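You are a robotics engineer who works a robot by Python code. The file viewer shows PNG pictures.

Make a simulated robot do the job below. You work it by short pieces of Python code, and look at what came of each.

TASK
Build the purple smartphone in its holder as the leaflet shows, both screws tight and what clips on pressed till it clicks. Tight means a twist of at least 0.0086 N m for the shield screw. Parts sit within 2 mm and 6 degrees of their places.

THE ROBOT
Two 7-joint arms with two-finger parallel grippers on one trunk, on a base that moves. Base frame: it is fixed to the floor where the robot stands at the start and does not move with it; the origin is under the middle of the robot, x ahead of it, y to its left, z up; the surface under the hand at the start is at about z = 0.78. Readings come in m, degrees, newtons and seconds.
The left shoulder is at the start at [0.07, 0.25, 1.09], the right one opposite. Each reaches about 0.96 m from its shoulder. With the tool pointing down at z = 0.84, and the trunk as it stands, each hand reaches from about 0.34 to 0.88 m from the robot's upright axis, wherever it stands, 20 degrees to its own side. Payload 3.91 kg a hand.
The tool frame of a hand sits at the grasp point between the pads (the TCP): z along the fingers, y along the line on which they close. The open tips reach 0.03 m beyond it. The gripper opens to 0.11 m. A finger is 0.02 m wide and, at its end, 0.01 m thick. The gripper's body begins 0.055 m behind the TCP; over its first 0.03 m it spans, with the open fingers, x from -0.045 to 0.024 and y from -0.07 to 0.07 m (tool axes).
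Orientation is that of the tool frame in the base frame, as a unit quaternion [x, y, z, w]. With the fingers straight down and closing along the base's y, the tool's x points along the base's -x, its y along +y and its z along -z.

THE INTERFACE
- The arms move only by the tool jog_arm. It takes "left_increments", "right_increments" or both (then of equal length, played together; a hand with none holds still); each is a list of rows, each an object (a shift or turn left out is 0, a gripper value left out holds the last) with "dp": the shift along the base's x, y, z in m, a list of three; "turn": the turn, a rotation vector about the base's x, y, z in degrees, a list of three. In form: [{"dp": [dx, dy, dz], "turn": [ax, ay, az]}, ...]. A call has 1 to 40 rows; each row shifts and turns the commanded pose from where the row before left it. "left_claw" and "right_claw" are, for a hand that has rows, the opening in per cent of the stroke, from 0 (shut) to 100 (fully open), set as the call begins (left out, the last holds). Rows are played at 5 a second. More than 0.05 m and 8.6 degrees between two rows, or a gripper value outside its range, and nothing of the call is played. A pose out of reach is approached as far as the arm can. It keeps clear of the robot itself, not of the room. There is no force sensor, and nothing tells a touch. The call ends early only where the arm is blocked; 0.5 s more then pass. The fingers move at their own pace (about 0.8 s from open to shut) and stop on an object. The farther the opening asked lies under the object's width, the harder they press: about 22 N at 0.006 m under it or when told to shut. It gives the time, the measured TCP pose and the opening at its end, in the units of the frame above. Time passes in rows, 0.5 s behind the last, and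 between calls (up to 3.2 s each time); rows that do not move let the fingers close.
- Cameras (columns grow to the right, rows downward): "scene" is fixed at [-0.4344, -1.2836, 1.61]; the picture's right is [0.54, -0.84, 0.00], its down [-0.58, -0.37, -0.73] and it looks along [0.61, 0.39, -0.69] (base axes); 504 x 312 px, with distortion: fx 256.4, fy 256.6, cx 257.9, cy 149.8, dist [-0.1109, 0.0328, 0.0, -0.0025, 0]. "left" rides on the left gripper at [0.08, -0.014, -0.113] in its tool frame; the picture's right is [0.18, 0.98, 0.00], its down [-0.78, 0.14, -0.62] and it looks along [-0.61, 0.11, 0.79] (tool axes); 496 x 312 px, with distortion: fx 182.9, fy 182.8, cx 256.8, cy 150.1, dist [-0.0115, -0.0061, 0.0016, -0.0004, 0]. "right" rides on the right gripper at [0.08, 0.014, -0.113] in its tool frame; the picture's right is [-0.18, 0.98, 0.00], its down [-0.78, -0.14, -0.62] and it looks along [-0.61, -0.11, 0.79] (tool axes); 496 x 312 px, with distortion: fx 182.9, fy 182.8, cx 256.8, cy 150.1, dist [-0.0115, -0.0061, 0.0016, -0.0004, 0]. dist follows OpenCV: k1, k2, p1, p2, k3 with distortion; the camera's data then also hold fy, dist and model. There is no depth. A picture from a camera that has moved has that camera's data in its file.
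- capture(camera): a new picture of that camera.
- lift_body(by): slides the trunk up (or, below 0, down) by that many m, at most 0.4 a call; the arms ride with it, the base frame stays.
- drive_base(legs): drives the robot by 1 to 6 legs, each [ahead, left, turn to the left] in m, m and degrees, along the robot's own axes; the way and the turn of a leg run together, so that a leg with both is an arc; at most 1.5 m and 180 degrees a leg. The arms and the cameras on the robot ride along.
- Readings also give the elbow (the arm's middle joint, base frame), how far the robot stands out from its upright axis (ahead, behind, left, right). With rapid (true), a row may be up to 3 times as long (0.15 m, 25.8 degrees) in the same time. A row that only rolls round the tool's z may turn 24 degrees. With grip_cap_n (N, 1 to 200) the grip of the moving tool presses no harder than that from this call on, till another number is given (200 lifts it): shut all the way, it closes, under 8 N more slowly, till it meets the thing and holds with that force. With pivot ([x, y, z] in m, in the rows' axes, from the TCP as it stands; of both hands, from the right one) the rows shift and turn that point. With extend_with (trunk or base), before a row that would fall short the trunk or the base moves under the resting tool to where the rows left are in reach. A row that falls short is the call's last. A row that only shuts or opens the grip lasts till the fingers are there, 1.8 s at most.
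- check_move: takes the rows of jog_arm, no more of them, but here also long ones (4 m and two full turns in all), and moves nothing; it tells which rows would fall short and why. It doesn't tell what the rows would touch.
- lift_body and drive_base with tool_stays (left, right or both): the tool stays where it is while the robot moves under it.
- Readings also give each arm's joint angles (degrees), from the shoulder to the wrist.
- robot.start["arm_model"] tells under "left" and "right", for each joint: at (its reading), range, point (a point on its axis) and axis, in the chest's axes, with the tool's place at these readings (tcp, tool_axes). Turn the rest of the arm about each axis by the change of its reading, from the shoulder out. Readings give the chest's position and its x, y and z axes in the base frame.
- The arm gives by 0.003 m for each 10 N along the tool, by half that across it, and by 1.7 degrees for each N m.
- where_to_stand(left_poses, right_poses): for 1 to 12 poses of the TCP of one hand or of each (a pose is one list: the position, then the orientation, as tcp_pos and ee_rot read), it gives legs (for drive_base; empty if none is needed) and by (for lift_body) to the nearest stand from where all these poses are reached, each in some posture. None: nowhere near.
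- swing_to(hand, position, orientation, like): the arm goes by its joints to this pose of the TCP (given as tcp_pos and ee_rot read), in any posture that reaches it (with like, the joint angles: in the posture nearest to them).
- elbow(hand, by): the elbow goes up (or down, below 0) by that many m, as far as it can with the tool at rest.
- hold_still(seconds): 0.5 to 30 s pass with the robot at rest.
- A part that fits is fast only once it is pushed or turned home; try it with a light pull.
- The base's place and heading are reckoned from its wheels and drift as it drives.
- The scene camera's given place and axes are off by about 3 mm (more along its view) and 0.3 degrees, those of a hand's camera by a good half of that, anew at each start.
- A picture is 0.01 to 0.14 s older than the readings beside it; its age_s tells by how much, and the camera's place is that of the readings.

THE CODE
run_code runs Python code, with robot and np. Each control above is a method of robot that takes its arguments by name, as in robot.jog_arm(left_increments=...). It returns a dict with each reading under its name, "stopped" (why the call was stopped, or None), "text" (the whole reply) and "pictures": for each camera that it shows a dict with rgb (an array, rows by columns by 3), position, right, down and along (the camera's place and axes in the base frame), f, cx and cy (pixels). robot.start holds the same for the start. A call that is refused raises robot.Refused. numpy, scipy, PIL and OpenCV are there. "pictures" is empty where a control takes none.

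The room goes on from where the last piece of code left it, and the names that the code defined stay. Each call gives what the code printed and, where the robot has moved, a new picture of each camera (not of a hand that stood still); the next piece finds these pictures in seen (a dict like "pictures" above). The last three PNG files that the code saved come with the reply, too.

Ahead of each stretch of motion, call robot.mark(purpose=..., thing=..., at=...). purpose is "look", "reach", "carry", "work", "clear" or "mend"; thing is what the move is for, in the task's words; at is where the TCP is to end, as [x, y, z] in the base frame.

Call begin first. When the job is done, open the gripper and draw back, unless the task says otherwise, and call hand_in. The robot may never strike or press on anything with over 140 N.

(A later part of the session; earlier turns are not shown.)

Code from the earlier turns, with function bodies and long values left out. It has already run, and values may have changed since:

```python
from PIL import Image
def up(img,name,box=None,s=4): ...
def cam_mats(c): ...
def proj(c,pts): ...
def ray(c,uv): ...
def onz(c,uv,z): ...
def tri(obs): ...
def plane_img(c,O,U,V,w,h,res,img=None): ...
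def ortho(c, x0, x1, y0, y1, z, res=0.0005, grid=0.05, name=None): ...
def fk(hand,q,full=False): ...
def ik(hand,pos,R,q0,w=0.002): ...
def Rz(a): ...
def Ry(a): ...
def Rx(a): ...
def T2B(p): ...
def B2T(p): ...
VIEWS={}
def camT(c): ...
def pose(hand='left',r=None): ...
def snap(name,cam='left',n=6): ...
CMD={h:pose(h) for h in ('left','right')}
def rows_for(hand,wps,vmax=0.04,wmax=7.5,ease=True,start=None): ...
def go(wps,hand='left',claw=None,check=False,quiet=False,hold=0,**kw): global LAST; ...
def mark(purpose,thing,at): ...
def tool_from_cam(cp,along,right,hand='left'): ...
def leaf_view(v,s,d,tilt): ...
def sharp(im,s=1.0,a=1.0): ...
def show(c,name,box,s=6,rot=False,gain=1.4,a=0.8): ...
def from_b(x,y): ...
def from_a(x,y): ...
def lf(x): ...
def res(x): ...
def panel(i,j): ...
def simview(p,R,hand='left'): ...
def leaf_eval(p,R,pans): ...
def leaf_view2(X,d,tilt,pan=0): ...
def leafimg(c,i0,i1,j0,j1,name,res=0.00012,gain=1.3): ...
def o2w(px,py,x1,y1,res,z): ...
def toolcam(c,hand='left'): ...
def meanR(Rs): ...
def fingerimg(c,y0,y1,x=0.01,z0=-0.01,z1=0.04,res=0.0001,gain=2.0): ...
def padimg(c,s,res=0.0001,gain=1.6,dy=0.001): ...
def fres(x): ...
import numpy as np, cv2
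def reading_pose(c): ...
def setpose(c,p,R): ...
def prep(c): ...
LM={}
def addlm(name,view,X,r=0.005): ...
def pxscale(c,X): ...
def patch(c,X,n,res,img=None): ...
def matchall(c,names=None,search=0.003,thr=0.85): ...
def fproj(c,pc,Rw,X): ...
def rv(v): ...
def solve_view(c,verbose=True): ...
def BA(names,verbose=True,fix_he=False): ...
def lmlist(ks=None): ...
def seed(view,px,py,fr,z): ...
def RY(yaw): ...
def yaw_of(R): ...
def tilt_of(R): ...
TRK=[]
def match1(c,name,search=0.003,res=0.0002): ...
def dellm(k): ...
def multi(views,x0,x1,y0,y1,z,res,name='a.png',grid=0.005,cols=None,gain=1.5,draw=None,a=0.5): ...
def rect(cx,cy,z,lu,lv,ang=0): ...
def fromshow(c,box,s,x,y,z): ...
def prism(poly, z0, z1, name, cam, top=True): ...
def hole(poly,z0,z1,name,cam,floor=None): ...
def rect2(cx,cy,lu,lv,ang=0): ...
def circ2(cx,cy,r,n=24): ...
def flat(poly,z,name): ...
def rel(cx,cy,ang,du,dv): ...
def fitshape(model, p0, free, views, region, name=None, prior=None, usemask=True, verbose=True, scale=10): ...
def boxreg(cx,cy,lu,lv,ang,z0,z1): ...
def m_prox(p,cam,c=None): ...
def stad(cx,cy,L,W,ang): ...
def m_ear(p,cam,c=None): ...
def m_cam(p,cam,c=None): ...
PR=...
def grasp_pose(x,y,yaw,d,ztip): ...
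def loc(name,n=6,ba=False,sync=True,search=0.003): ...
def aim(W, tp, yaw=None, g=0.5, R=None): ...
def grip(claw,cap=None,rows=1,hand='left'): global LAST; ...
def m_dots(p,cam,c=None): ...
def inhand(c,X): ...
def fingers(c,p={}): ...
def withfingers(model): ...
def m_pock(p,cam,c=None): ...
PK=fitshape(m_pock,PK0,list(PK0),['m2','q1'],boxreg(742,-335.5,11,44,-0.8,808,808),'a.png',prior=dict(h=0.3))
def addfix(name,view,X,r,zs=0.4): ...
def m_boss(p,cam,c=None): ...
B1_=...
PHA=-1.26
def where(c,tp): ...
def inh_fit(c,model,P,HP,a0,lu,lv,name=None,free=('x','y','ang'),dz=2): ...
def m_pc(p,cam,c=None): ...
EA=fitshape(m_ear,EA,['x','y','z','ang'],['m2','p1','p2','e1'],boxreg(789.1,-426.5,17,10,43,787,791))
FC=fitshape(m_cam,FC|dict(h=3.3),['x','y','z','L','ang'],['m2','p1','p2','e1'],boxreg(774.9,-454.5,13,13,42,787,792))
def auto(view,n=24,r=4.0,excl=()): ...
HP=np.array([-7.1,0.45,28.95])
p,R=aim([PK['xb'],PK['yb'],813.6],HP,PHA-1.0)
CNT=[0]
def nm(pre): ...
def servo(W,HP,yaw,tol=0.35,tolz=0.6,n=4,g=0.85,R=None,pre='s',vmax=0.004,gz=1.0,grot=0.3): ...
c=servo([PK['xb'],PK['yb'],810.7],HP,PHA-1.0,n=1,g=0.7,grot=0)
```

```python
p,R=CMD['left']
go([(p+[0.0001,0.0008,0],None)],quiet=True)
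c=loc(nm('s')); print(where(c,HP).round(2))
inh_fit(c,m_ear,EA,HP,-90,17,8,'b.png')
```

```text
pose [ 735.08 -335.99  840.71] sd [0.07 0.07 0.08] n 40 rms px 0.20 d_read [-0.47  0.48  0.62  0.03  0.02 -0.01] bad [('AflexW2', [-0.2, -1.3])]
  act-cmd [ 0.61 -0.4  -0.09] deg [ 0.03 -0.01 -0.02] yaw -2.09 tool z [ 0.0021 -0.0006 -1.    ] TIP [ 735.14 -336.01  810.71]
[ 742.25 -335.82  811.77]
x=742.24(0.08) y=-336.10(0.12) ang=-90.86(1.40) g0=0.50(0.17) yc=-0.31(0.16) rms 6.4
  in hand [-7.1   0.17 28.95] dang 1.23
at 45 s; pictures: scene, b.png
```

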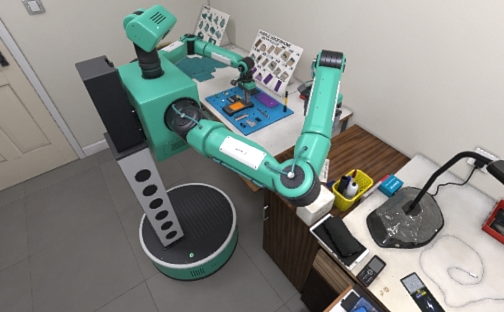

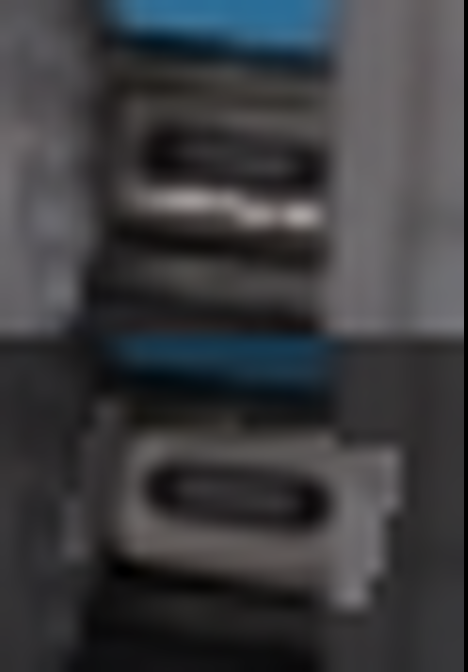

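```python
HP=np.array([-7.1,0.3,28.95])
def slide(Wxy,HP,tol=0.28,n=4,g=0.8,dz=0.0):
    c=None
    for i in range(n):
        p0,R0=CMD['left']; cur=p0*1e3+R0@np.array(HP,float); e=np.array(Wxy)-cur[:2]
        if c is not None and np.abs(e).max()<tol: break
        go([(p0+np.r_[e*g,dz if i==0 else 0]*1e-3,None)],quiet=True)
        c=loc(nm('s'),n=4); print('   -> point',where(c,HP).round(2),'err',(where(c,HP)[:2]-Wxy).round(2),'gap',c['gap'])
    return c
c=slide([PK['xb'],PK['yb']],HP,n=3)
```

```text
pose [ 734.43 -334.69  840.2 ] sd [0.07 0.07 0.08] n 41 rms px 0.28 d_read [-0.24  0.29  0.01  0.04  0.01  0.04] bad [('AflexW2', [-0.4, -2.1])]
  act-cmd [-0.18  0.99 -0.5 ] deg [-0.02 -0.01  0.02] yaw -2.07 tool z [ 0.0022 -0.001  -1.    ] TIP [ 734.5  -334.72  810.2 ]
   -> point [ 741.6  -334.67  811.27] err [-0.05  0.9 ] gap 0.0136
pose [ 734.41 -334.7   840.14] sd [0.07 0.07 0.08] n 41 rms px 0.29 d_read [-0.21  0.23 -0.04 -0.02  0.01  0.04] bad [('AflexW2', [-0.4, -2.2])]
  act-cmd [-0.07  0.7  -0.06] deg [ 0.    0.01 -0.  ] yaw -2.07 tool z [ 0.0021 -0.001  -1.    ] TIP [ 734.47 -334.73  810.14]
   -> point [ 741.58 -334.69  811.21] err [-0.08  0.88] gap 0.0136
pose [ 734.6  -336.46  840.3 ] sd [0.07 0.07 0.08] n 39 rms px 0.15 d_read [-0.23  0.86  0.21  0.02  0.02  0.05] bad []
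  act-cmd [ 0.12 -1.05  0.15] deg [-0.    0.01 -0.01] yaw -2.09 tool z [ 0.0019 -0.001  -1.    ] TIP [ 734.65 -336.49  810.3 ]
   -> point [ 741.76 -336.44  811.36] err [ 0.1  -0.87] gap 0.0136
at 47 s; pictures: scene
```

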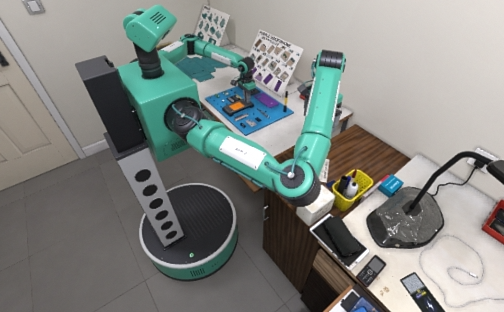

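```python
p,R=CMD['left']
mark('clear','the earpiece',p+[0.005,0,0.03])
grip(15.5)
go([(p+[0,0.0005,0.004],None,0.004),(p+[0.012,-0.004,0.032],None,0.012)])
c=loc('e9',ba=1)
q=fitshape(m_ear,EA|dict(x=741.7,y=-335.6,z=809.2,h=0.9,ang=90+PHA),['x','y','ang'],['e9'],boxreg(741.7,-335.6,14,7,90,809,809.2),'b.png')
def m_prox2(p,cam,c=None): return m_prox(p,cam,c)
q=fitshape(m_prox,PR|dict(x=742,y=-320.5,z=809.2,h=0.9,ang=90+PHA,ps=.67,pa=1.3,pc=1.3),['x','y','z','ang'],['q6','e9'],boxreg(742,-320.5,10,7,90,809,809.2))
show(c,'a.png',(200,60,320,130),12,True,gain=1.8)
```

```text
t=47.1 gap 0.0167 None
t=48.5 p [ 0.7481 -0.3398  0.8713] err mm [ 1.5  0.6 -1. ] deg [0.17 0.13 0.07] gap 0.0167 q [90.7, 34.2, -94.7, 103.6, -90.6, 85.6, -112.8]
pose [ 747.71 -340.41  872.26] sd [0.11 0.1  0.13] n 42 rms px 0.07 d_read [-0.08 -0.33  0.   -0.06  0.01 -0.01] bad []
  act-cmd [ 1.12  0.05 -0.04] deg [0.08 0.12 0.05] yaw -2.04 tool z [-0.0003  0.0004 -1.    ] TIP [ 747.71 -340.4   842.26]
x=741.49(0.05) y=-335.75(0.07) ang=87.57(0.66) rms 5.8
x=741.53(0.06) y=-320.96(0.07) z=808.94(0.13) ang=88.27(0.78) rms 5.1
at 49 s; pictures: scene, left, b.png, a.png
```

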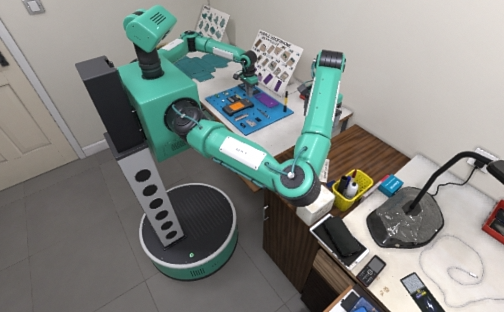

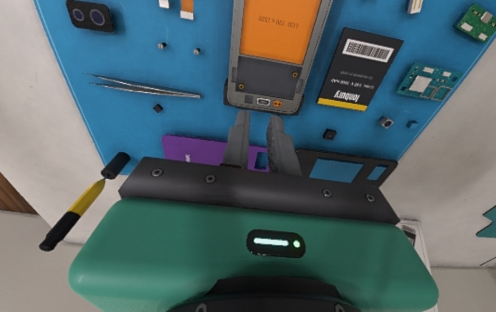

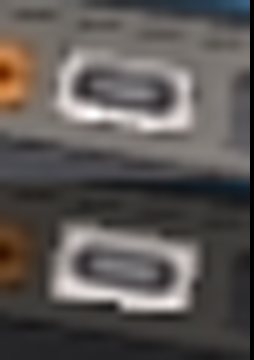

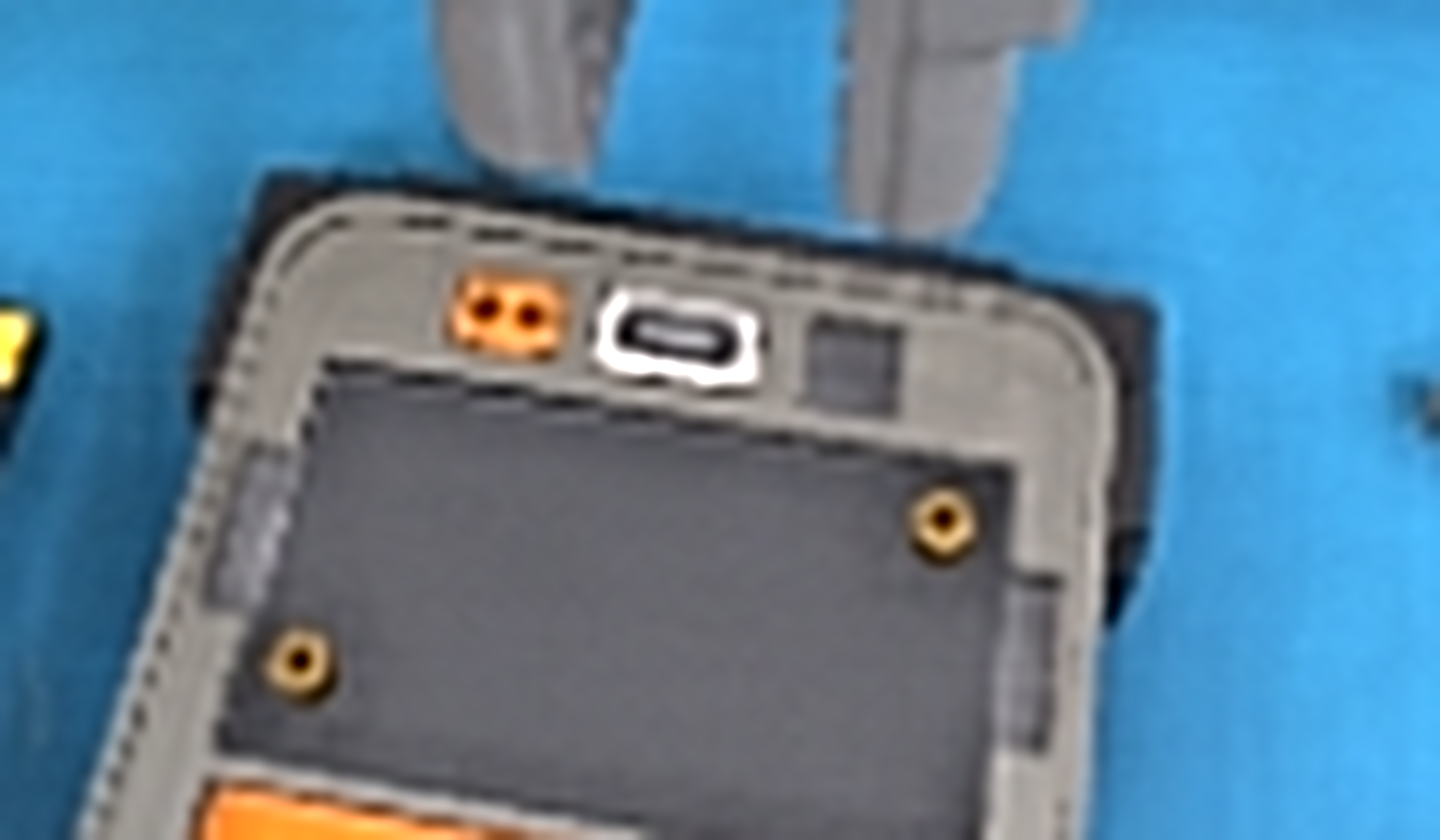

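```python
q=fitshape(m_cam,FC,['x','y','ang'],['e9'],boxreg(774.9,-454.5,13,13,42,787,792))
FC=fitshape(m_cam,FC,['x','y','z','L','ang','h','hl'],['m2','p1','p2','e2','e3','e9'],boxreg(774.9,-454.5,13,13,42,787,792),prior=dict(h=0.3))
addfix('earq','e9',[741.5,-335.75,809.0],5); addfix('proxe','e9',[741.6,-320.9,808.95],3.5)
def RTilt(yaw,th): return RY(yaw)@Ry(-th)
def tiltHP(th,d,g,h,side=1):
    cn=Ry(-th)@np.array([10*side,0,31.2]); return Ry(-th).T@np.array([cn[0]-side*d,0.4,cn[2]+g-h])
TH8=8; HP=tiltHP(8,5.0,1.1,FC['z']-787.1); print(HP)
yw=FC['ang']; Rg=RTilt(yw,8)
p,R=aim([FC['x'],FC['y'],FC['z']+14],HP,R=Rg)
mark('reach','the front camera',p)
go([(p+[0,0.01,0.02],R),(p,R,0.012)],claw=12,wmax=8)
c=loc('f1',ba=1); print(where(c,HP).round(2))
show(c,'a.png',(180,50,340,160),9,True,gain=1.6)
```

```text
x=774.70(0.07) y=-454.46(0.05) ang=40.96(0.59) rms 2.9
x=774.73(0.02) y=-454.39(0.02) z=791.12(0.07) L=7.91(0.04) ang=40.74(0.27) h=3.58(0.14) hl=0.82(0.10) rms 3.7
[ 4.64273455  0.4        29.00755833]
t=50.7 p [ 0.775  -0.4549  0.8332] err mm [-0.4 -0.5 -1.3] deg [-0.13 -0.13  0.04] gap 0.0139 q [87.8, 15.9, -97.0, 91.9, -99.8, 86.0, -62.4]
pose [ 774.71 -454.99  832.83] sd [0.11 0.19 0.27] n 22 rms px 0.17 d_read [ 0.03 -0.29 -0.66  0.07 -0.01  0.03] bad []
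  act-cmd [-0.7  -0.67 -1.66] deg [-0.   -0.17  0.1 ] yaw 40.86 tool z [ 0.1083  0.0909 -0.99  ] TIP [ 777.96 -452.27  803.13]
[ 774.11 -455.06  803.45]
at 51 s; pictures: scene, left, a.png
```

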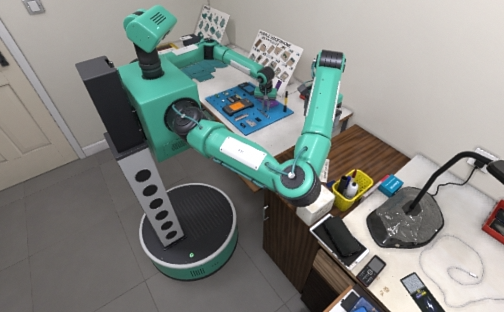

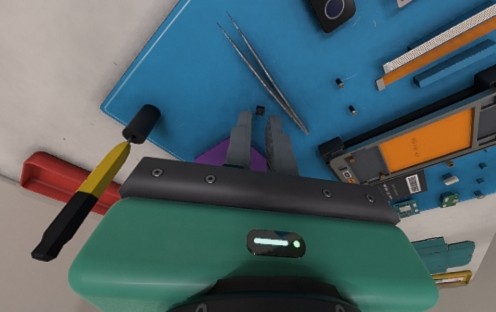

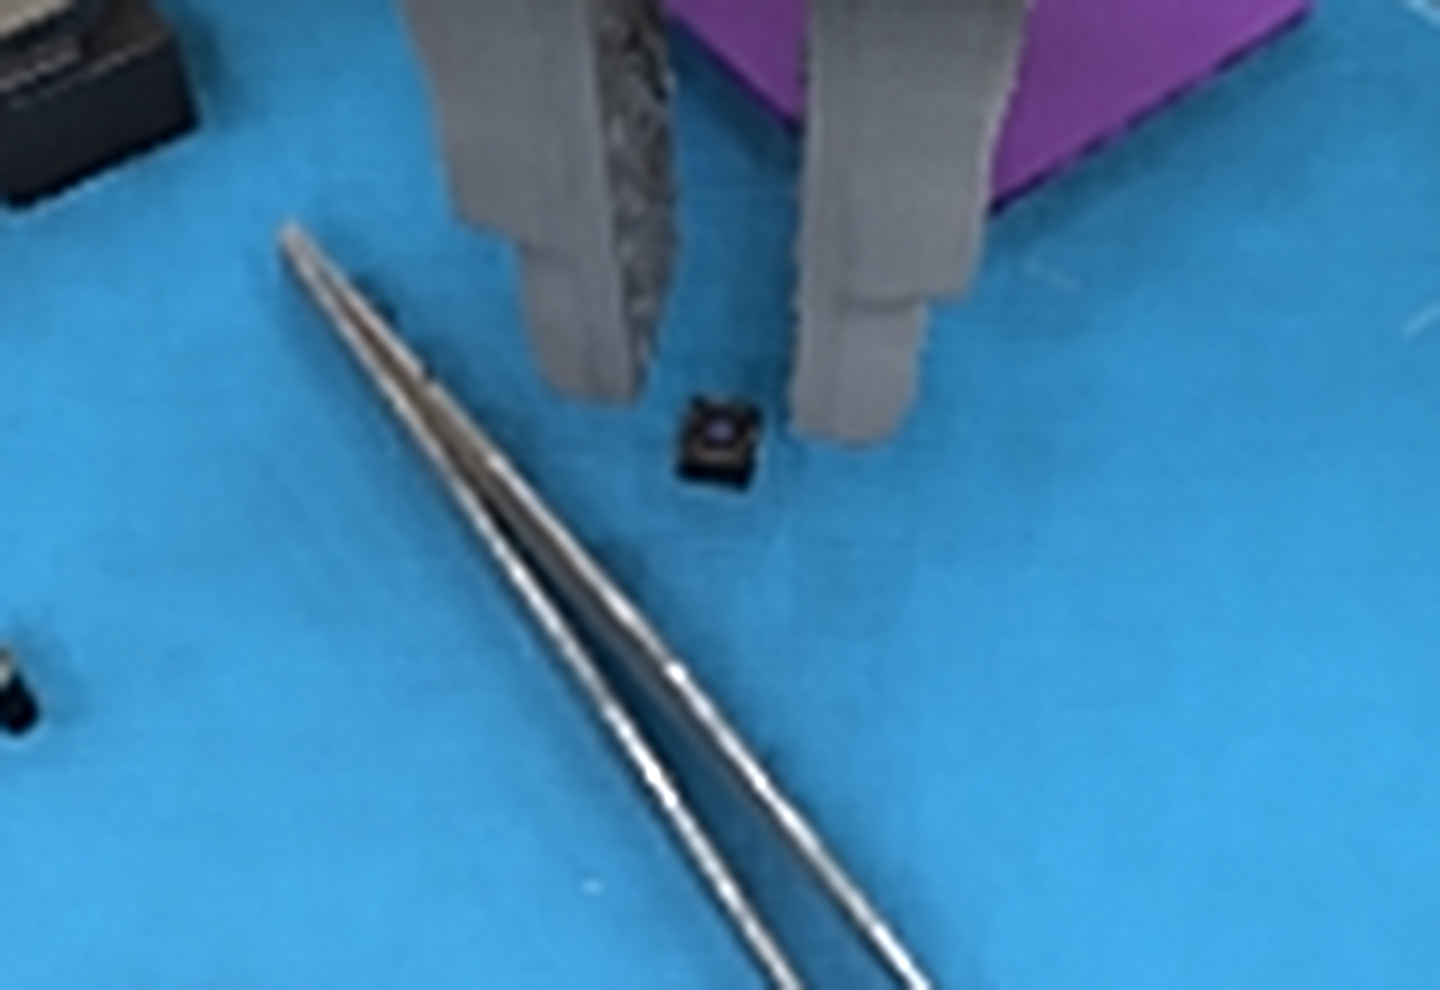

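```python
def ecum():
    E=np.cumsum([(t[2]-t[1][0])*1e3 for t in TRK],0); return E
def dev(k=0.6):
    E=ecum(); return np.clip(E[-1]-np.median(E[-14:],0),-1.5,1.5)*k*1e-3
print(ecum()[-14:].round(1).T,dev())
auto('f1')
q=fitshape(m_cam,FC,['x','y','ang'],['f1'],boxreg(774.9,-454.5,12,12,42,787,792),usemask=False)
HP=tiltHP(8,5.0,1.4,4.0)
p,R=aim([q['x'],q['y'],FC['z']],HP,R=Rg)
mark('reach','the front camera',p)
go([(p+dev()+[0,0,0.003],R,0.005),(p+dev(),R)])
c=loc('f2'); print(where(c,HP).round(2),q['x'],q['y'],FC['z'])
show(c,'a.png',(200,70,320,160),10,True,gain=1.6)
```

```text
[[-0.6  0.1  0.3 -1.4 -1.3 -1.2 -1.7 -1.6 -1.  -1.2 -1.3 -1.2 -0.  -0.7]
 [ 3.7  2.8  3.5  4.8  3.6  5.2  4.7  4.1  3.7  4.7  5.4  4.3  4.4  3.7]
 [ 0.6  0.5  0.9 -0.2  0.1  0.4 -0.1  1.1  1.   0.5  0.4  0.6  0.6 -1.1]] [ 0.00026473 -0.00029977 -0.0009    ]
auto {'batt': 1, 'flexW': 3, 'phone': 10, 'flexO': 1, 'tweez': 5, 'deco': 4}
x=774.84(0.05) y=-454.37(0.05) ang=41.33(1.01) rms 2.4
t=51.5 p [ 0.775  -0.4545  0.8194] err mm [-0.8  0.2 -0.5] deg [-0.13 -0.05 -0.01] gap 0.0139 q [86.9, 15.8, -97.6, 91.4, -100.8, 85.1, -62.5]
pose [ 775.64 -454.44  820.5 ] sd [0.06 0.1  0.18] n 28 rms px 0.44 d_read [ 0.02  0.07  0.28  0.03 -0.03  0.06] bad [('flexW', [-0.8, 0.2]), ('AflexW2', [-2.3, 1.1]), ('Atweez5', [0.4, 0.8]), ('AflexW3', [0.9, -0.5])]
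  act-cmd [-0.1   0.17  0.6 ] deg [-0.02 -0.13  0.03] yaw 40.84 tool z [ 0.1091  0.0906 -0.9899] TIP [ 778.92 -451.72  790.81]
[ 775.07 -454.51  790.81] 774.836977517929 -454.37313043141313 791.1166922263151
at 52 s; pictures: scene, left, a.png
```

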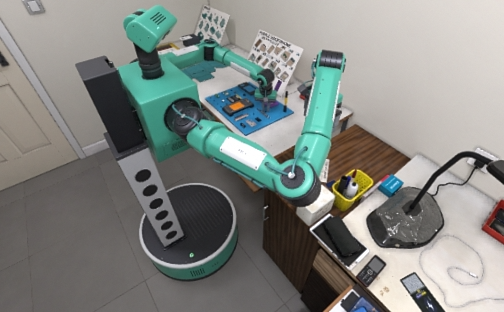

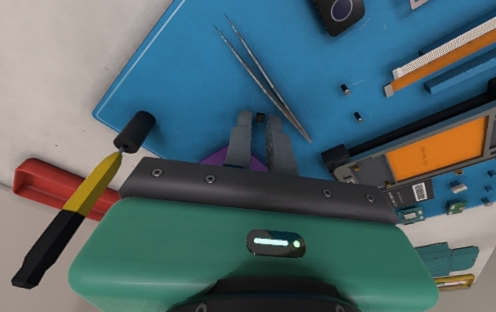

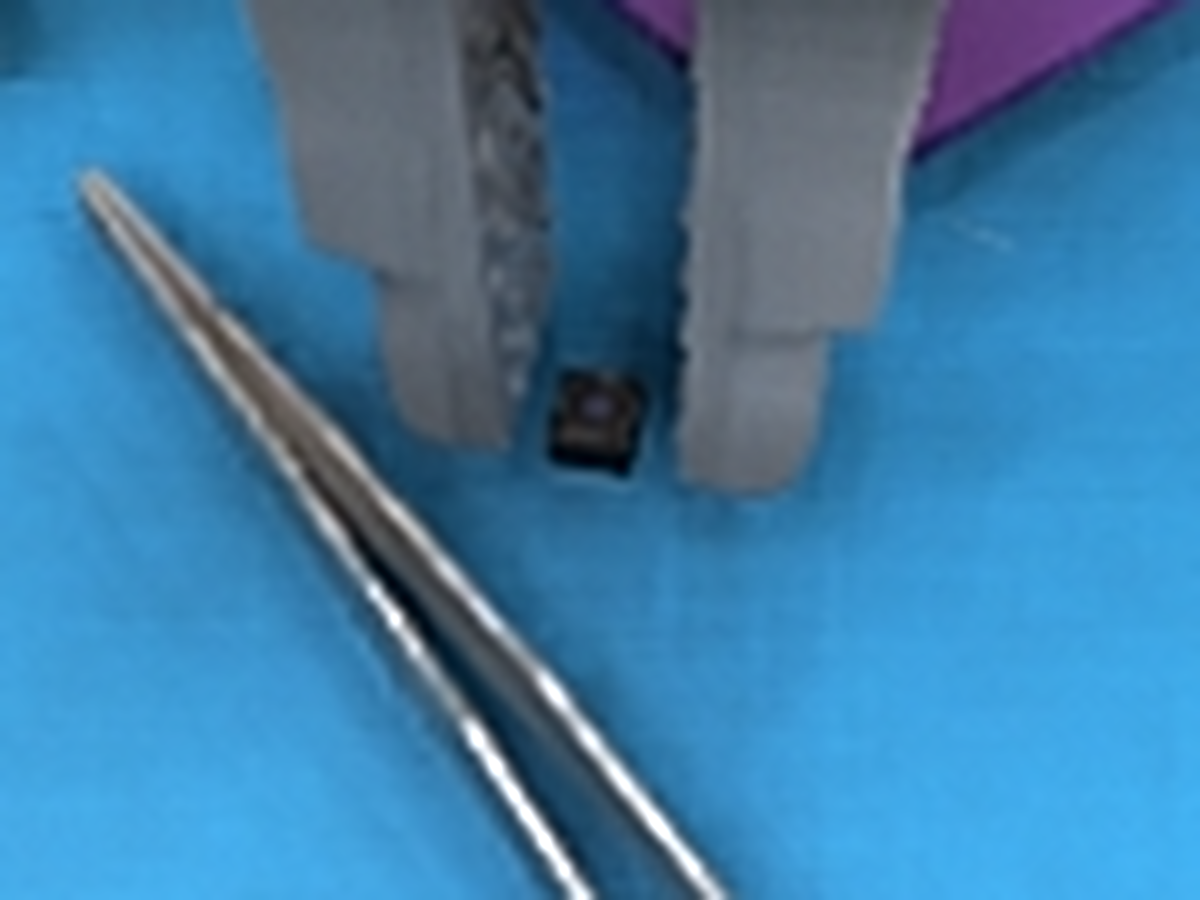

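```python
LM['fcam']['on']=False; LM['fcame']['on']=False
grip(0,5)
c=loc('f3')
HP=inhand(c,[q['x'],q['y'],FC['z']]); HP[1]=0.4; print(HP)
h,da=inh_fit(c,m_cam,FC,HP,0,10,12,'b.png',dz=3)
HPf=(h+HP)/2
Rp=RTilt(180+PHA,8)
p,R=aim([PK['xc'],PK['yc'],826],HPf,R=Rp)
mark('carry','the front camera',p)
p0=CMD['left'][0]
go([(p0+[0,0,0.012],None,0.006),(p0+[-0.006,0.015,0.042],RTilt(50,8)),(p+[0.008,-0.02,0.008],RTilt(120,8)),(p+dev(),R)],wmax=8.3)
c=loc('f4',ba=1)
h,da=inh_fit(c,m_cam,FC,HPf,0,10,12,'c.png',dz=3)
print(where(c,HPf))
show(c,'a.png',(180,50,340,160),9,True,gain=1.6)
```

```text
t=52.4 gap 0.0076 None
pose [ 776.31 -454.66  820.69] sd [0.07 0.11 0.19] n 30 rms px 0.44 d_read [ 0.82 -0.06  0.14 -0.01 -0.01  0.03] bad [('flexW', [-0.9, 0.2]), ('Atweez3', [1.1, 1.6]), ('Atweez4', [0.6, 0.8]), ('AflexW3', [1.7, -1.1])]
  act-cmd [ 0.67 -0.23  0.19] deg [ 0.07  0.18 -0.01] yaw 40.81 tool z [ 0.106   0.0917 -0.9901] TIP [ 779.49 -451.91  790.99]
[ 5.06367738  0.4        29.15307166]
x=775.28(0.09) y=-455.84(0.10) ang=40.86(1.40) g0=0.47(0.04) yc=0.31(0.04) rms 2.2
  in hand [ 5.68 -0.23 29.07] dang 0.05
t=57.1 p [ 0.7395 -0.3503  0.8556] err mm [-1.1  0.5  0.5] deg [ 0.32  0.22 -0.14] gap 0.0076 q [86.5, 31.6, -91.8, 99.2, -86.3, 90.2, 66.0]
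pose [ 739.78 -350.57  855.03] sd [0.14 0.13 0.17] n 22 rms px 0.11 d_read [ 0.37 -0.5  -0.44 -0.04 -0.01  0.02] bad []
  act-cmd [-0.86  0.2  -0.11] deg [ 0.17  0.16 -0.14] yaw 178.63 tool z [-0.1419  0.0064 -0.9899] TIP [ 735.52 -350.38  825.33]
x=741.80(0.07) y=-350.50(0.13) ang=180.15(0.83) g0=0.35(0.10) yc=0.09(0.09) rms 4.0
  in hand [ 6.21 -0.04 28.99] dang 1.53
[ 740.95734602 -350.59765785  825.44820239]
at 57 s; pictures: scene, left, b.png, c.png, a.png
```

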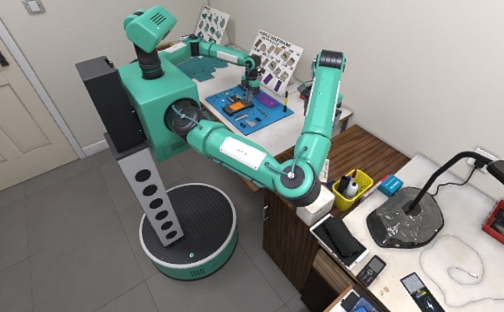

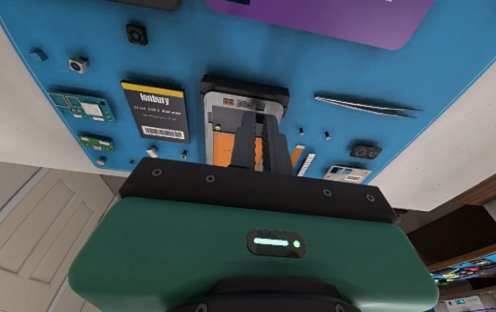

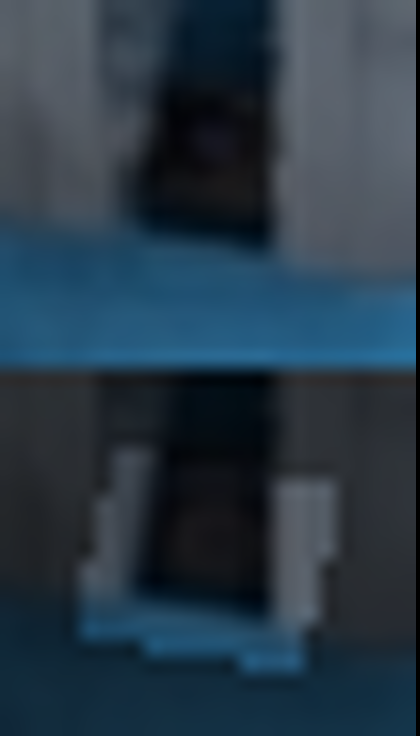

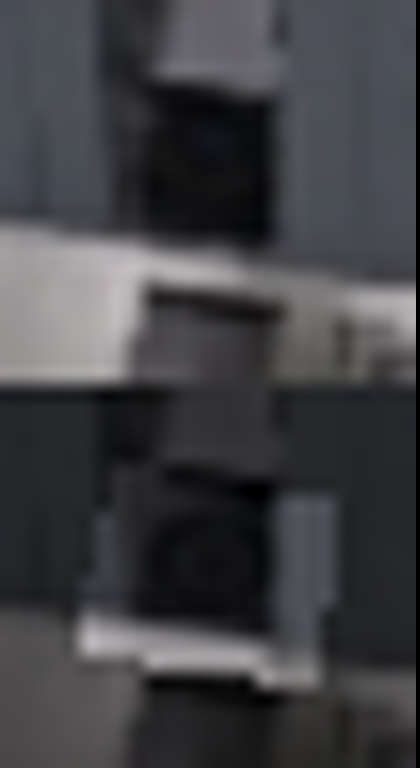

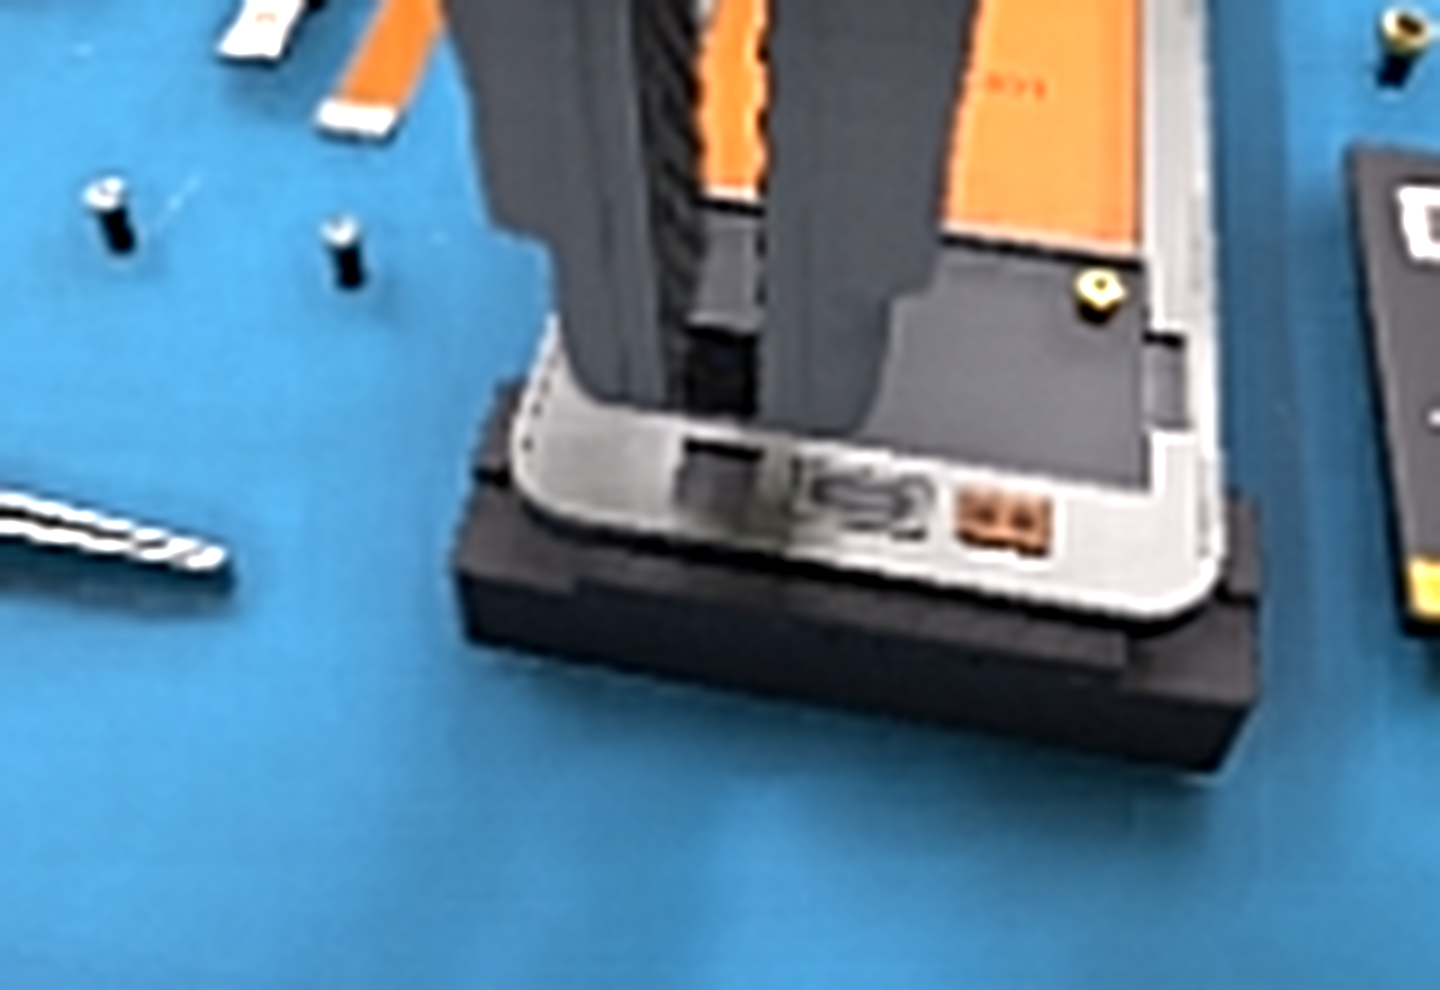

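```python
def overlay(c,polys,box,s=16,gain=3.0,gamma=1.0):
    x0,y0,x1,y1=box; f=sharp(c['f32'],1,0.3)[y0:y1,x0:x1]*gain
    f=cv2.resize(f,None,fx=s,fy=s,interpolation=cv2.INTER_CUBIC); f=(255*np.clip(f/255,0,1)**gamma).astype(np.uint8).copy()
    for P,col in polys:
        q=(proj(c,np.array(P,float)*1e-3)-[x0-.5,y0-.5])*s-.5; cv2.polylines(f,[np.round(q*16).astype(np.int32)],True,col,1,cv2.LINE_AA,4)
    return f[::-1,::-1]
def campolys(X,a,L=7.6,h=4,hl=.85):
    return [(np.c_[rect2(X[0],X[1],L,L,a),np.full(4,X[2])],(255,0,0)),(np.c_[rect2(X[0],X[1],L,L,a),np.full(4,X[2]-h)][[0,1,2,3]],(255,255,0)),(np.c_[circ2(X[0],X[1],1.3),np.full(24,X[2]+hl)],(0,255,0))]
ims=[]
for n,hp in [('f2',None),('f3',[5.06,0.3,29.15]),('f4',[5.06,0.3,29.15])]:
    v=VIEWS[n]; X=np.array([q['x'],q['y'],FC['z']]) if hp is None else where(v,hp)
    ims.append(np.vstack([overlay(v,[],(248,106,276,130),18,4),overlay(v,campolys(X,yaw_of(v['R'])),(248,106,276,130),18,4)]))
Image.fromarray(np.hstack(ims)).save('a.png')
```

```text
at 57 s; pictures: a.png
```

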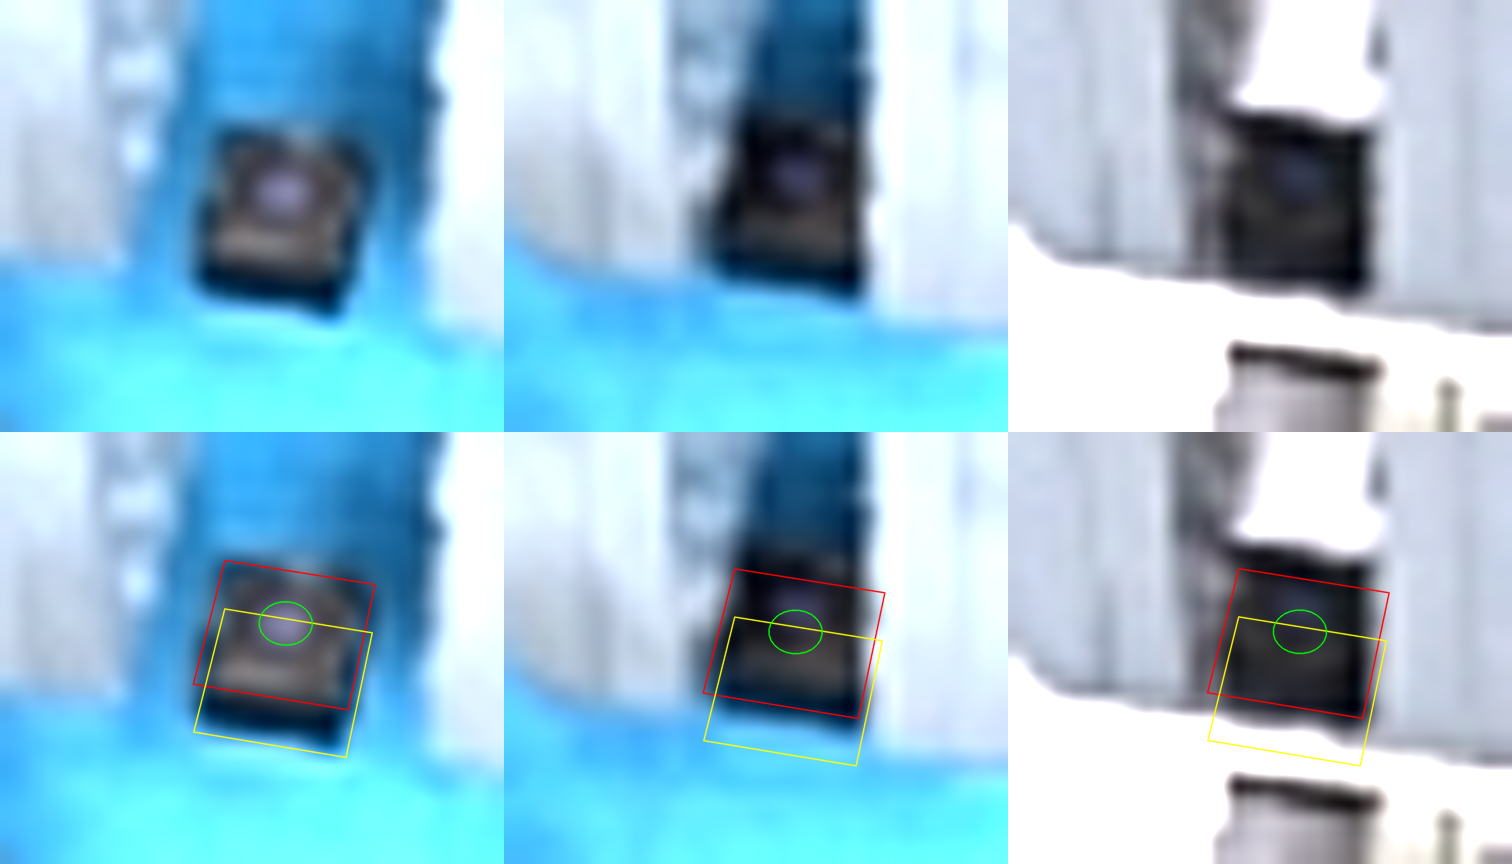

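```python
v=VIEWS['f3']; X0=where(v,[5.06,0.3,29.15]); Xs=onz(v,(259.2,119.67),(X0[2]+0.85+0.2)*1e-3)*1e3-[0,0,0.85]
HP=inhand(v,Xs); print(HP)
auto('f4',excl=('tweez','flexW'))
addfix('earf','f4',[741.5,-335.75,809.0],4); addfix('proxf','f4',[741.6,-320.9,808.95],3.5); addfix('boss1f','f4',[B1_['x'],B1_['y'],B1_['z']],2.8)
fitshape(m_pc,PK|dict(ang=PHA),['xc','yc'],['f4'],boxreg(741.6,-350.5,10,11,0,808.3,808.3),usemask=False)
p,R=aim([PK['xc'],PK['yc'],813.8],HP,R=Rp)
mark('carry','the front camera',p)
go([(p+dev()+[0,0,0.003],R,0.005),(p+dev(),R)])
c=loc('f5'); print(where(c,HP).round(2),PK['xc'],PK['yc'])
```

```text
[ 3.82162237  0.44356869 29.12337329]
auto {'batt': 5, 'main': 5, 'phone': 7, 'shield': 3, 'flexO': 1, 'deco': 3}
xc=741.25(0.06) yc=-350.89(0.10) rms 4.4
t=57.9 p [ 0.7411 -0.351   0.843 ] err mm [-0.6 -0.6  0.2] deg [ 0.22  0.14 -0.19] gap 0.0076 q [85.6, 31.4, -92.3, 98.5, -87.2, 89.5, 65.4]
pose [ 742.06 -350.8   843.4 ] sd [0.11 0.09 0.13] n 34 rms px 0.15 d_read [ 0.63 -0.58 -0.5  -0.05 -0.01 -0.04] bad []
  act-cmd [ 0.36 -0.43  0.62] deg [ 0.15  0.12 -0.24] yaw 178.47 tool z [-0.1426  0.0079 -0.9898] TIP [ 737.79 -350.57  813.71]
[ 741.68 -351.12  814.03] 741.2941662561287 -350.54591468978407
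at 58 s; pictures: scene, left
```

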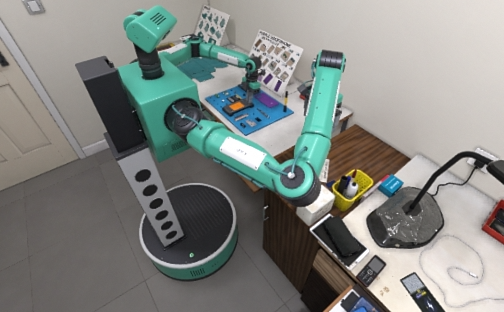

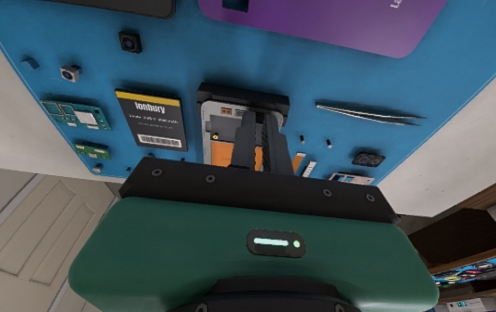

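```python
c=servo([PK['xc'],PK['yc']-0.1,810.9],HP,None,n=1,g=0.8,R=Rp,grot=0)
def spot(c,box=(248,106,276,130),gain=4): Image.fromarray(overlay(c,campolys(where(c,HP),yaw_of(c['R'])),box,24,gain)).save('a.png')
spot(c)
```

```text
pose [ 741.38 -350.34  840.64] sd [0.1  0.09 0.12] n 36 rms px 0.14 d_read [ 0.58 -0.1  -0.36 -0.09  0.01 -0.06] bad []
  act-cmd [-0.38  0.09  0.37] deg [-0.02 -0.03 -0.01] yaw 178.45 tool z [-0.142   0.0076 -0.9898] TIP [ 737.12 -350.11  810.94]
   -> point [ 741.01 -350.66  811.27] err [-0.28 -0.02  0.37] gap 0.0076
at 59 s; pictures: scene, a.png
```

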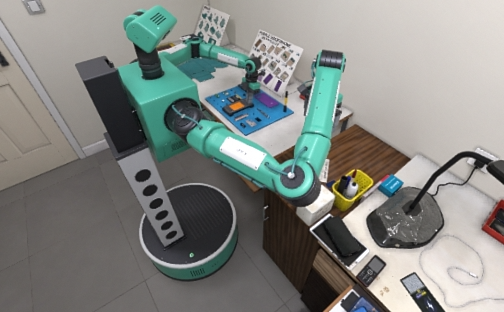

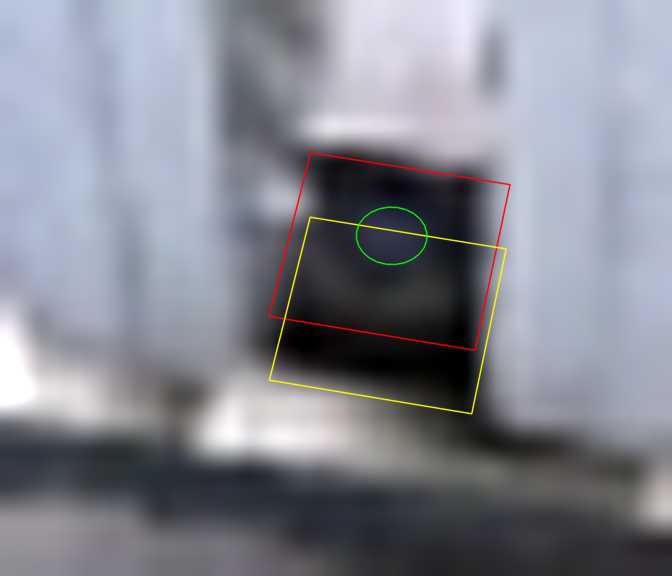

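```python
p,R=CMD['left']
CORN=np.array([10,0.4,31.2])
p2,R2=aim([742.8,PK['yc'],817],CORN,R=Rp,g=0)
mark('clear','the front camera',p2)
grip(10.5)
go([(p+[0,0,0.005],None,0.005),(p2,R2)])
c=loc('f6'); print(where(c,CORN))
q=fitshape(m_cam,FC|dict(x=741.3,y=-350.6,z=809.6,h=1.3,ang=PHA,L=7.7),['x','y','ang'],['f6'],boxreg(741.3,-350.6,10,11,0,808.3,809.6),'b.png',usemask=False)
show(c,'a.png',(210,85,310,145),14,True,gain=2.0)
```

```text
t=59.2 gap 0.0118 None
t=59.9 p [ 0.7386 -0.3481  0.8484] err mm [ 1.2  2.  -0.9] deg [-0.16 -0.34  0.44] gap 0.0118 q [85.9, 32.0, -92.0, 99.6, -87.0, 89.7, 66.1]
pose [ 738.68 -348.82  849.12] sd [0.09 0.08 0.1 ] n 39 rms px 0.17 d_read [ 0.64  0.07  0.49 -0.02  0.05 -0.04] bad [('scrB', [-0.1, -0.9])]
  act-cmd [ 1.33  1.3  -0.19] deg [-0.13 -0.25  0.37] yaw 178.80 tool z [-0.1377  0.0045 -0.9905] TIP [ 734.55 -348.68  819.4 ]
[ 744.27781944 -349.28417356  816.83622587]
x=741.24(0.09) y=-350.88(0.07) ang=-0.92(0.74) rms 4.6
at 60 s; pictures: scene, left, b.png, a.png
```

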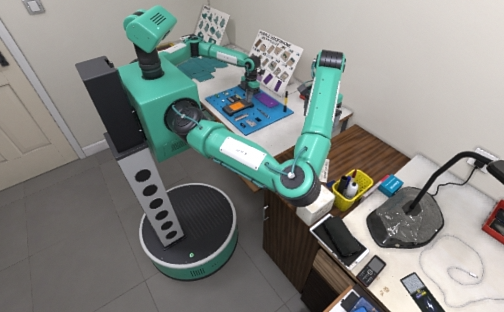

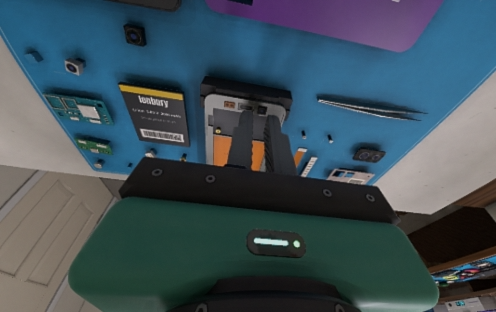

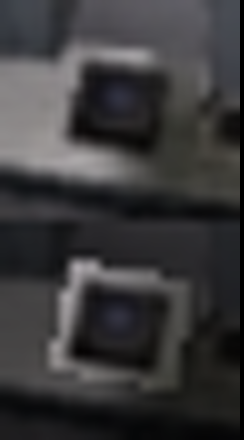

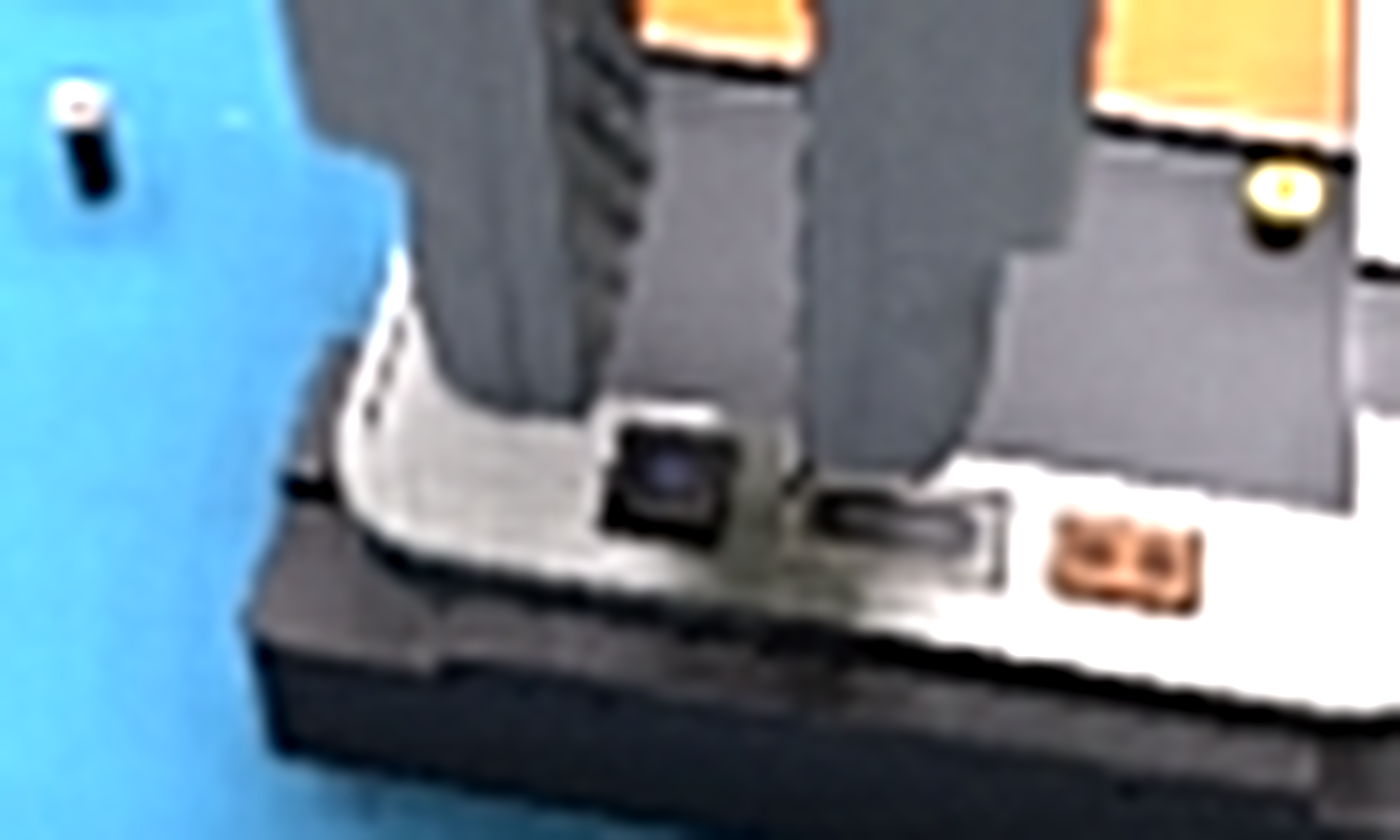

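```python
p1_,R1_=aim([742.4,-350.7,814],CORN,R=Rp,g=0)
mark('work','the front camera',p1_-[0,0,0.004])
go([(p1_+dev(),R1_)],claw=0,hold=2,grip_cap_n=200,quiet=True)
go([(p1_+dev()-[0,0,0.0066],None)],vmax=0.0025,quiet=True)
c=loc('f7'); print(where(c,CORN),c['gap'])
p0=CMD['left'][0]; 
p2_,_=aim([742.4,-328,813.5],CORN,R=Rp,g=0)
mark('work','the earpiece and the sensor',p2_-[0,0,0.005])
pre=TRK[-1]; lift=(pre[2]-pre[1][0])[2]
CMD['left']=(np.r_[p0[:2],p0[2]-lift],CMD['left'][1])
go([(np.r_[p0[:2],p2_[2]],None,0.004),(p2_,None,0.012),(p2_-[0,0,0.0075],None,0.0025)],quiet=True)
c=loc('f8'); print(where(c,CORN),c['gap'])
```

```text
pose [ 737.42 -350.15  841.98] sd [0.1  0.08 0.12] n 34 rms px 0.16 d_read [ 1.14  0.23  0.73  0.02 -0.01 -0.01] bad []
  act-cmd [-0.17 -0.41  2.32] deg [ 0.06 -0.02 -0.01] yaw 178.81 tool z [-0.1373  0.0056 -0.9905] TIP [ 733.3  -349.98  812.26]
[ 743.02584055 -350.58010438  809.70028127] 0.0
pose [ 735.78 -327.9   840.82] sd [0.1  0.09 0.11] n 34 rms px 0.21 d_read [ 0.78  0.71 -0.04 -0.01 -0.02 -0.06] bad [('scrC', [1.0, 0.3])]
  act-cmd [-1.01 -0.34  2.54] deg [-0.07 -0.01 -0.12] yaw 178.68 tool z [-0.1372  0.0047 -0.9905] TIP [ 731.67 -327.76  811.1 ]
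[ 741.39691516 -328.38609419  808.54026991] 0.0
at 63 s; pictures: scene, left
```

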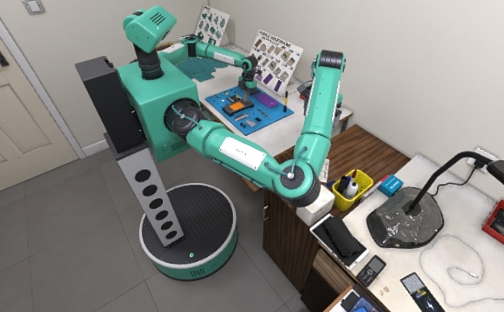

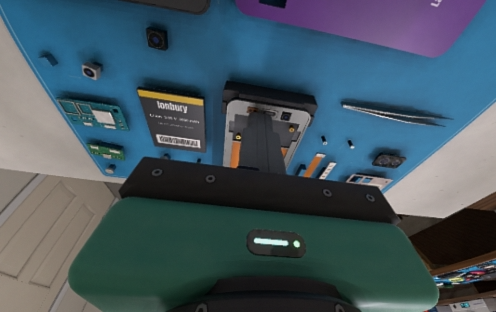

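```python
E=ecum(); names=[t[0] for t in TRK]
OFFS=[e for e in E[names.index('e7'):names.index('f6')+1]]
Enow=E[-1]-[0,0,2.32]
CT=[TRK[-1][2]-Enow*1e-3]
_go=go
def go(wps,hand='left',rho=None,**kw):
    # rho: None keeps the pose bookkeeping as it is; a number re-bases it on the arm's mean offset
    if hand=='left' and rho is not None:
        m=np.median(OFFS[-14:],0); d=np.clip(CMD['left'][0]*1e3-CT[0]*1e3-m,-1.5,1.5)*rho
        if STATE['contact']: d[2]=0
        CMD['left']=(CT[0]+(m+d)*1e-3,CMD['left'][1])
    p0=CMD[hand][0].copy(); r=_go(wps,hand=hand,**kw)
    if hand=='left' and not kw.get('check'): CT[0]=CT[0]+(np.array(wps[-1][0])-p0); STATE['contact']=False
    return r
STATE={'contact':True}
_loc=loc
def loc(name,contact=False,**kw):
    c=_loc(name,**kw); e=(c['p']-CT[0])*1e3; m=np.median(OFFS[-14:],0); STATE['contact']=contact
    print('  off-mean',(e-m).round(2)); c['off']=e-m
    if not contact and abs((e-m)[2])<2: OFFS.append(e)
    return c
p0,R0=CMD['left']
mark('clear','the earpiece and the sensor',p0+[0,0,0.025])
go([(p0+[0,0,0.006],None,0.004),(p0+[0,-0.008,0.028],RTilt(170,4),0.012)],rho=0.3,claw=14,grip_cap_n=200)
c=loc('f9',ba=1)
for nm_,mod,P,x,y,z,a,lu,lv in [('fcam',m_cam,FC|dict(h=1.3,L=7.7),741.3,-350.7,809.6,PHA,10,11),('ear',m_ear,EA|dict(h=.7),741.5,-335.7,809.0,90+PHA,14,7),('prox',m_prox,PR|dict(h=.7,ps=.67,pa=1.3,pc=1.3),741.6,-320.8,808.95,90+PHA,10,7)]:
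    fitshape(mod,P|dict(x=x,y=y,z=z,ang=a),['x','y','ang'],['f9'],boxreg(x,y,lu,lv,a,z-.5,z))
show(c,'a.png',(200,70,320,140),12,True,gain=1.8)
```

```text
t=64.6 p [ 0.7348 -0.3365  0.8676] err mm [-1.  -0.6 -1.2] deg [ 0.09  0.27 -0.05] gap 0.0151 q [87.4, 34.6, -91.1, 103.5, -89.1, 90.1, 58.6]
pose [ 735.32 -335.92  868.3 ] sd [0.12 0.11 0.13] n 46 rms px 0.13 d_read [ 0.05  0.02  0.4   0.03 -0.07 -0.15] bad []
  act-cmd [-0.47 -0.02 -0.52] deg [ 0.13  0.29 -0.21] yaw 169.80 tool z [-0.0738  0.0147 -0.9972] TIP [ 733.1  -335.48  838.39]
  off-mean [-0.43  0.01 -0.52]
x=741.64(0.05) y=-350.92(0.05) ang=-0.65(0.79) rms 4.3
x=741.61(0.06) y=-335.87(0.08) ang=91.07(0.92) rms 6.2
x=741.73(0.11) y=-320.68(0.13) ang=89.68(2.33) rms 6.1
at 65 s; pictures: scene, left, a.png
```

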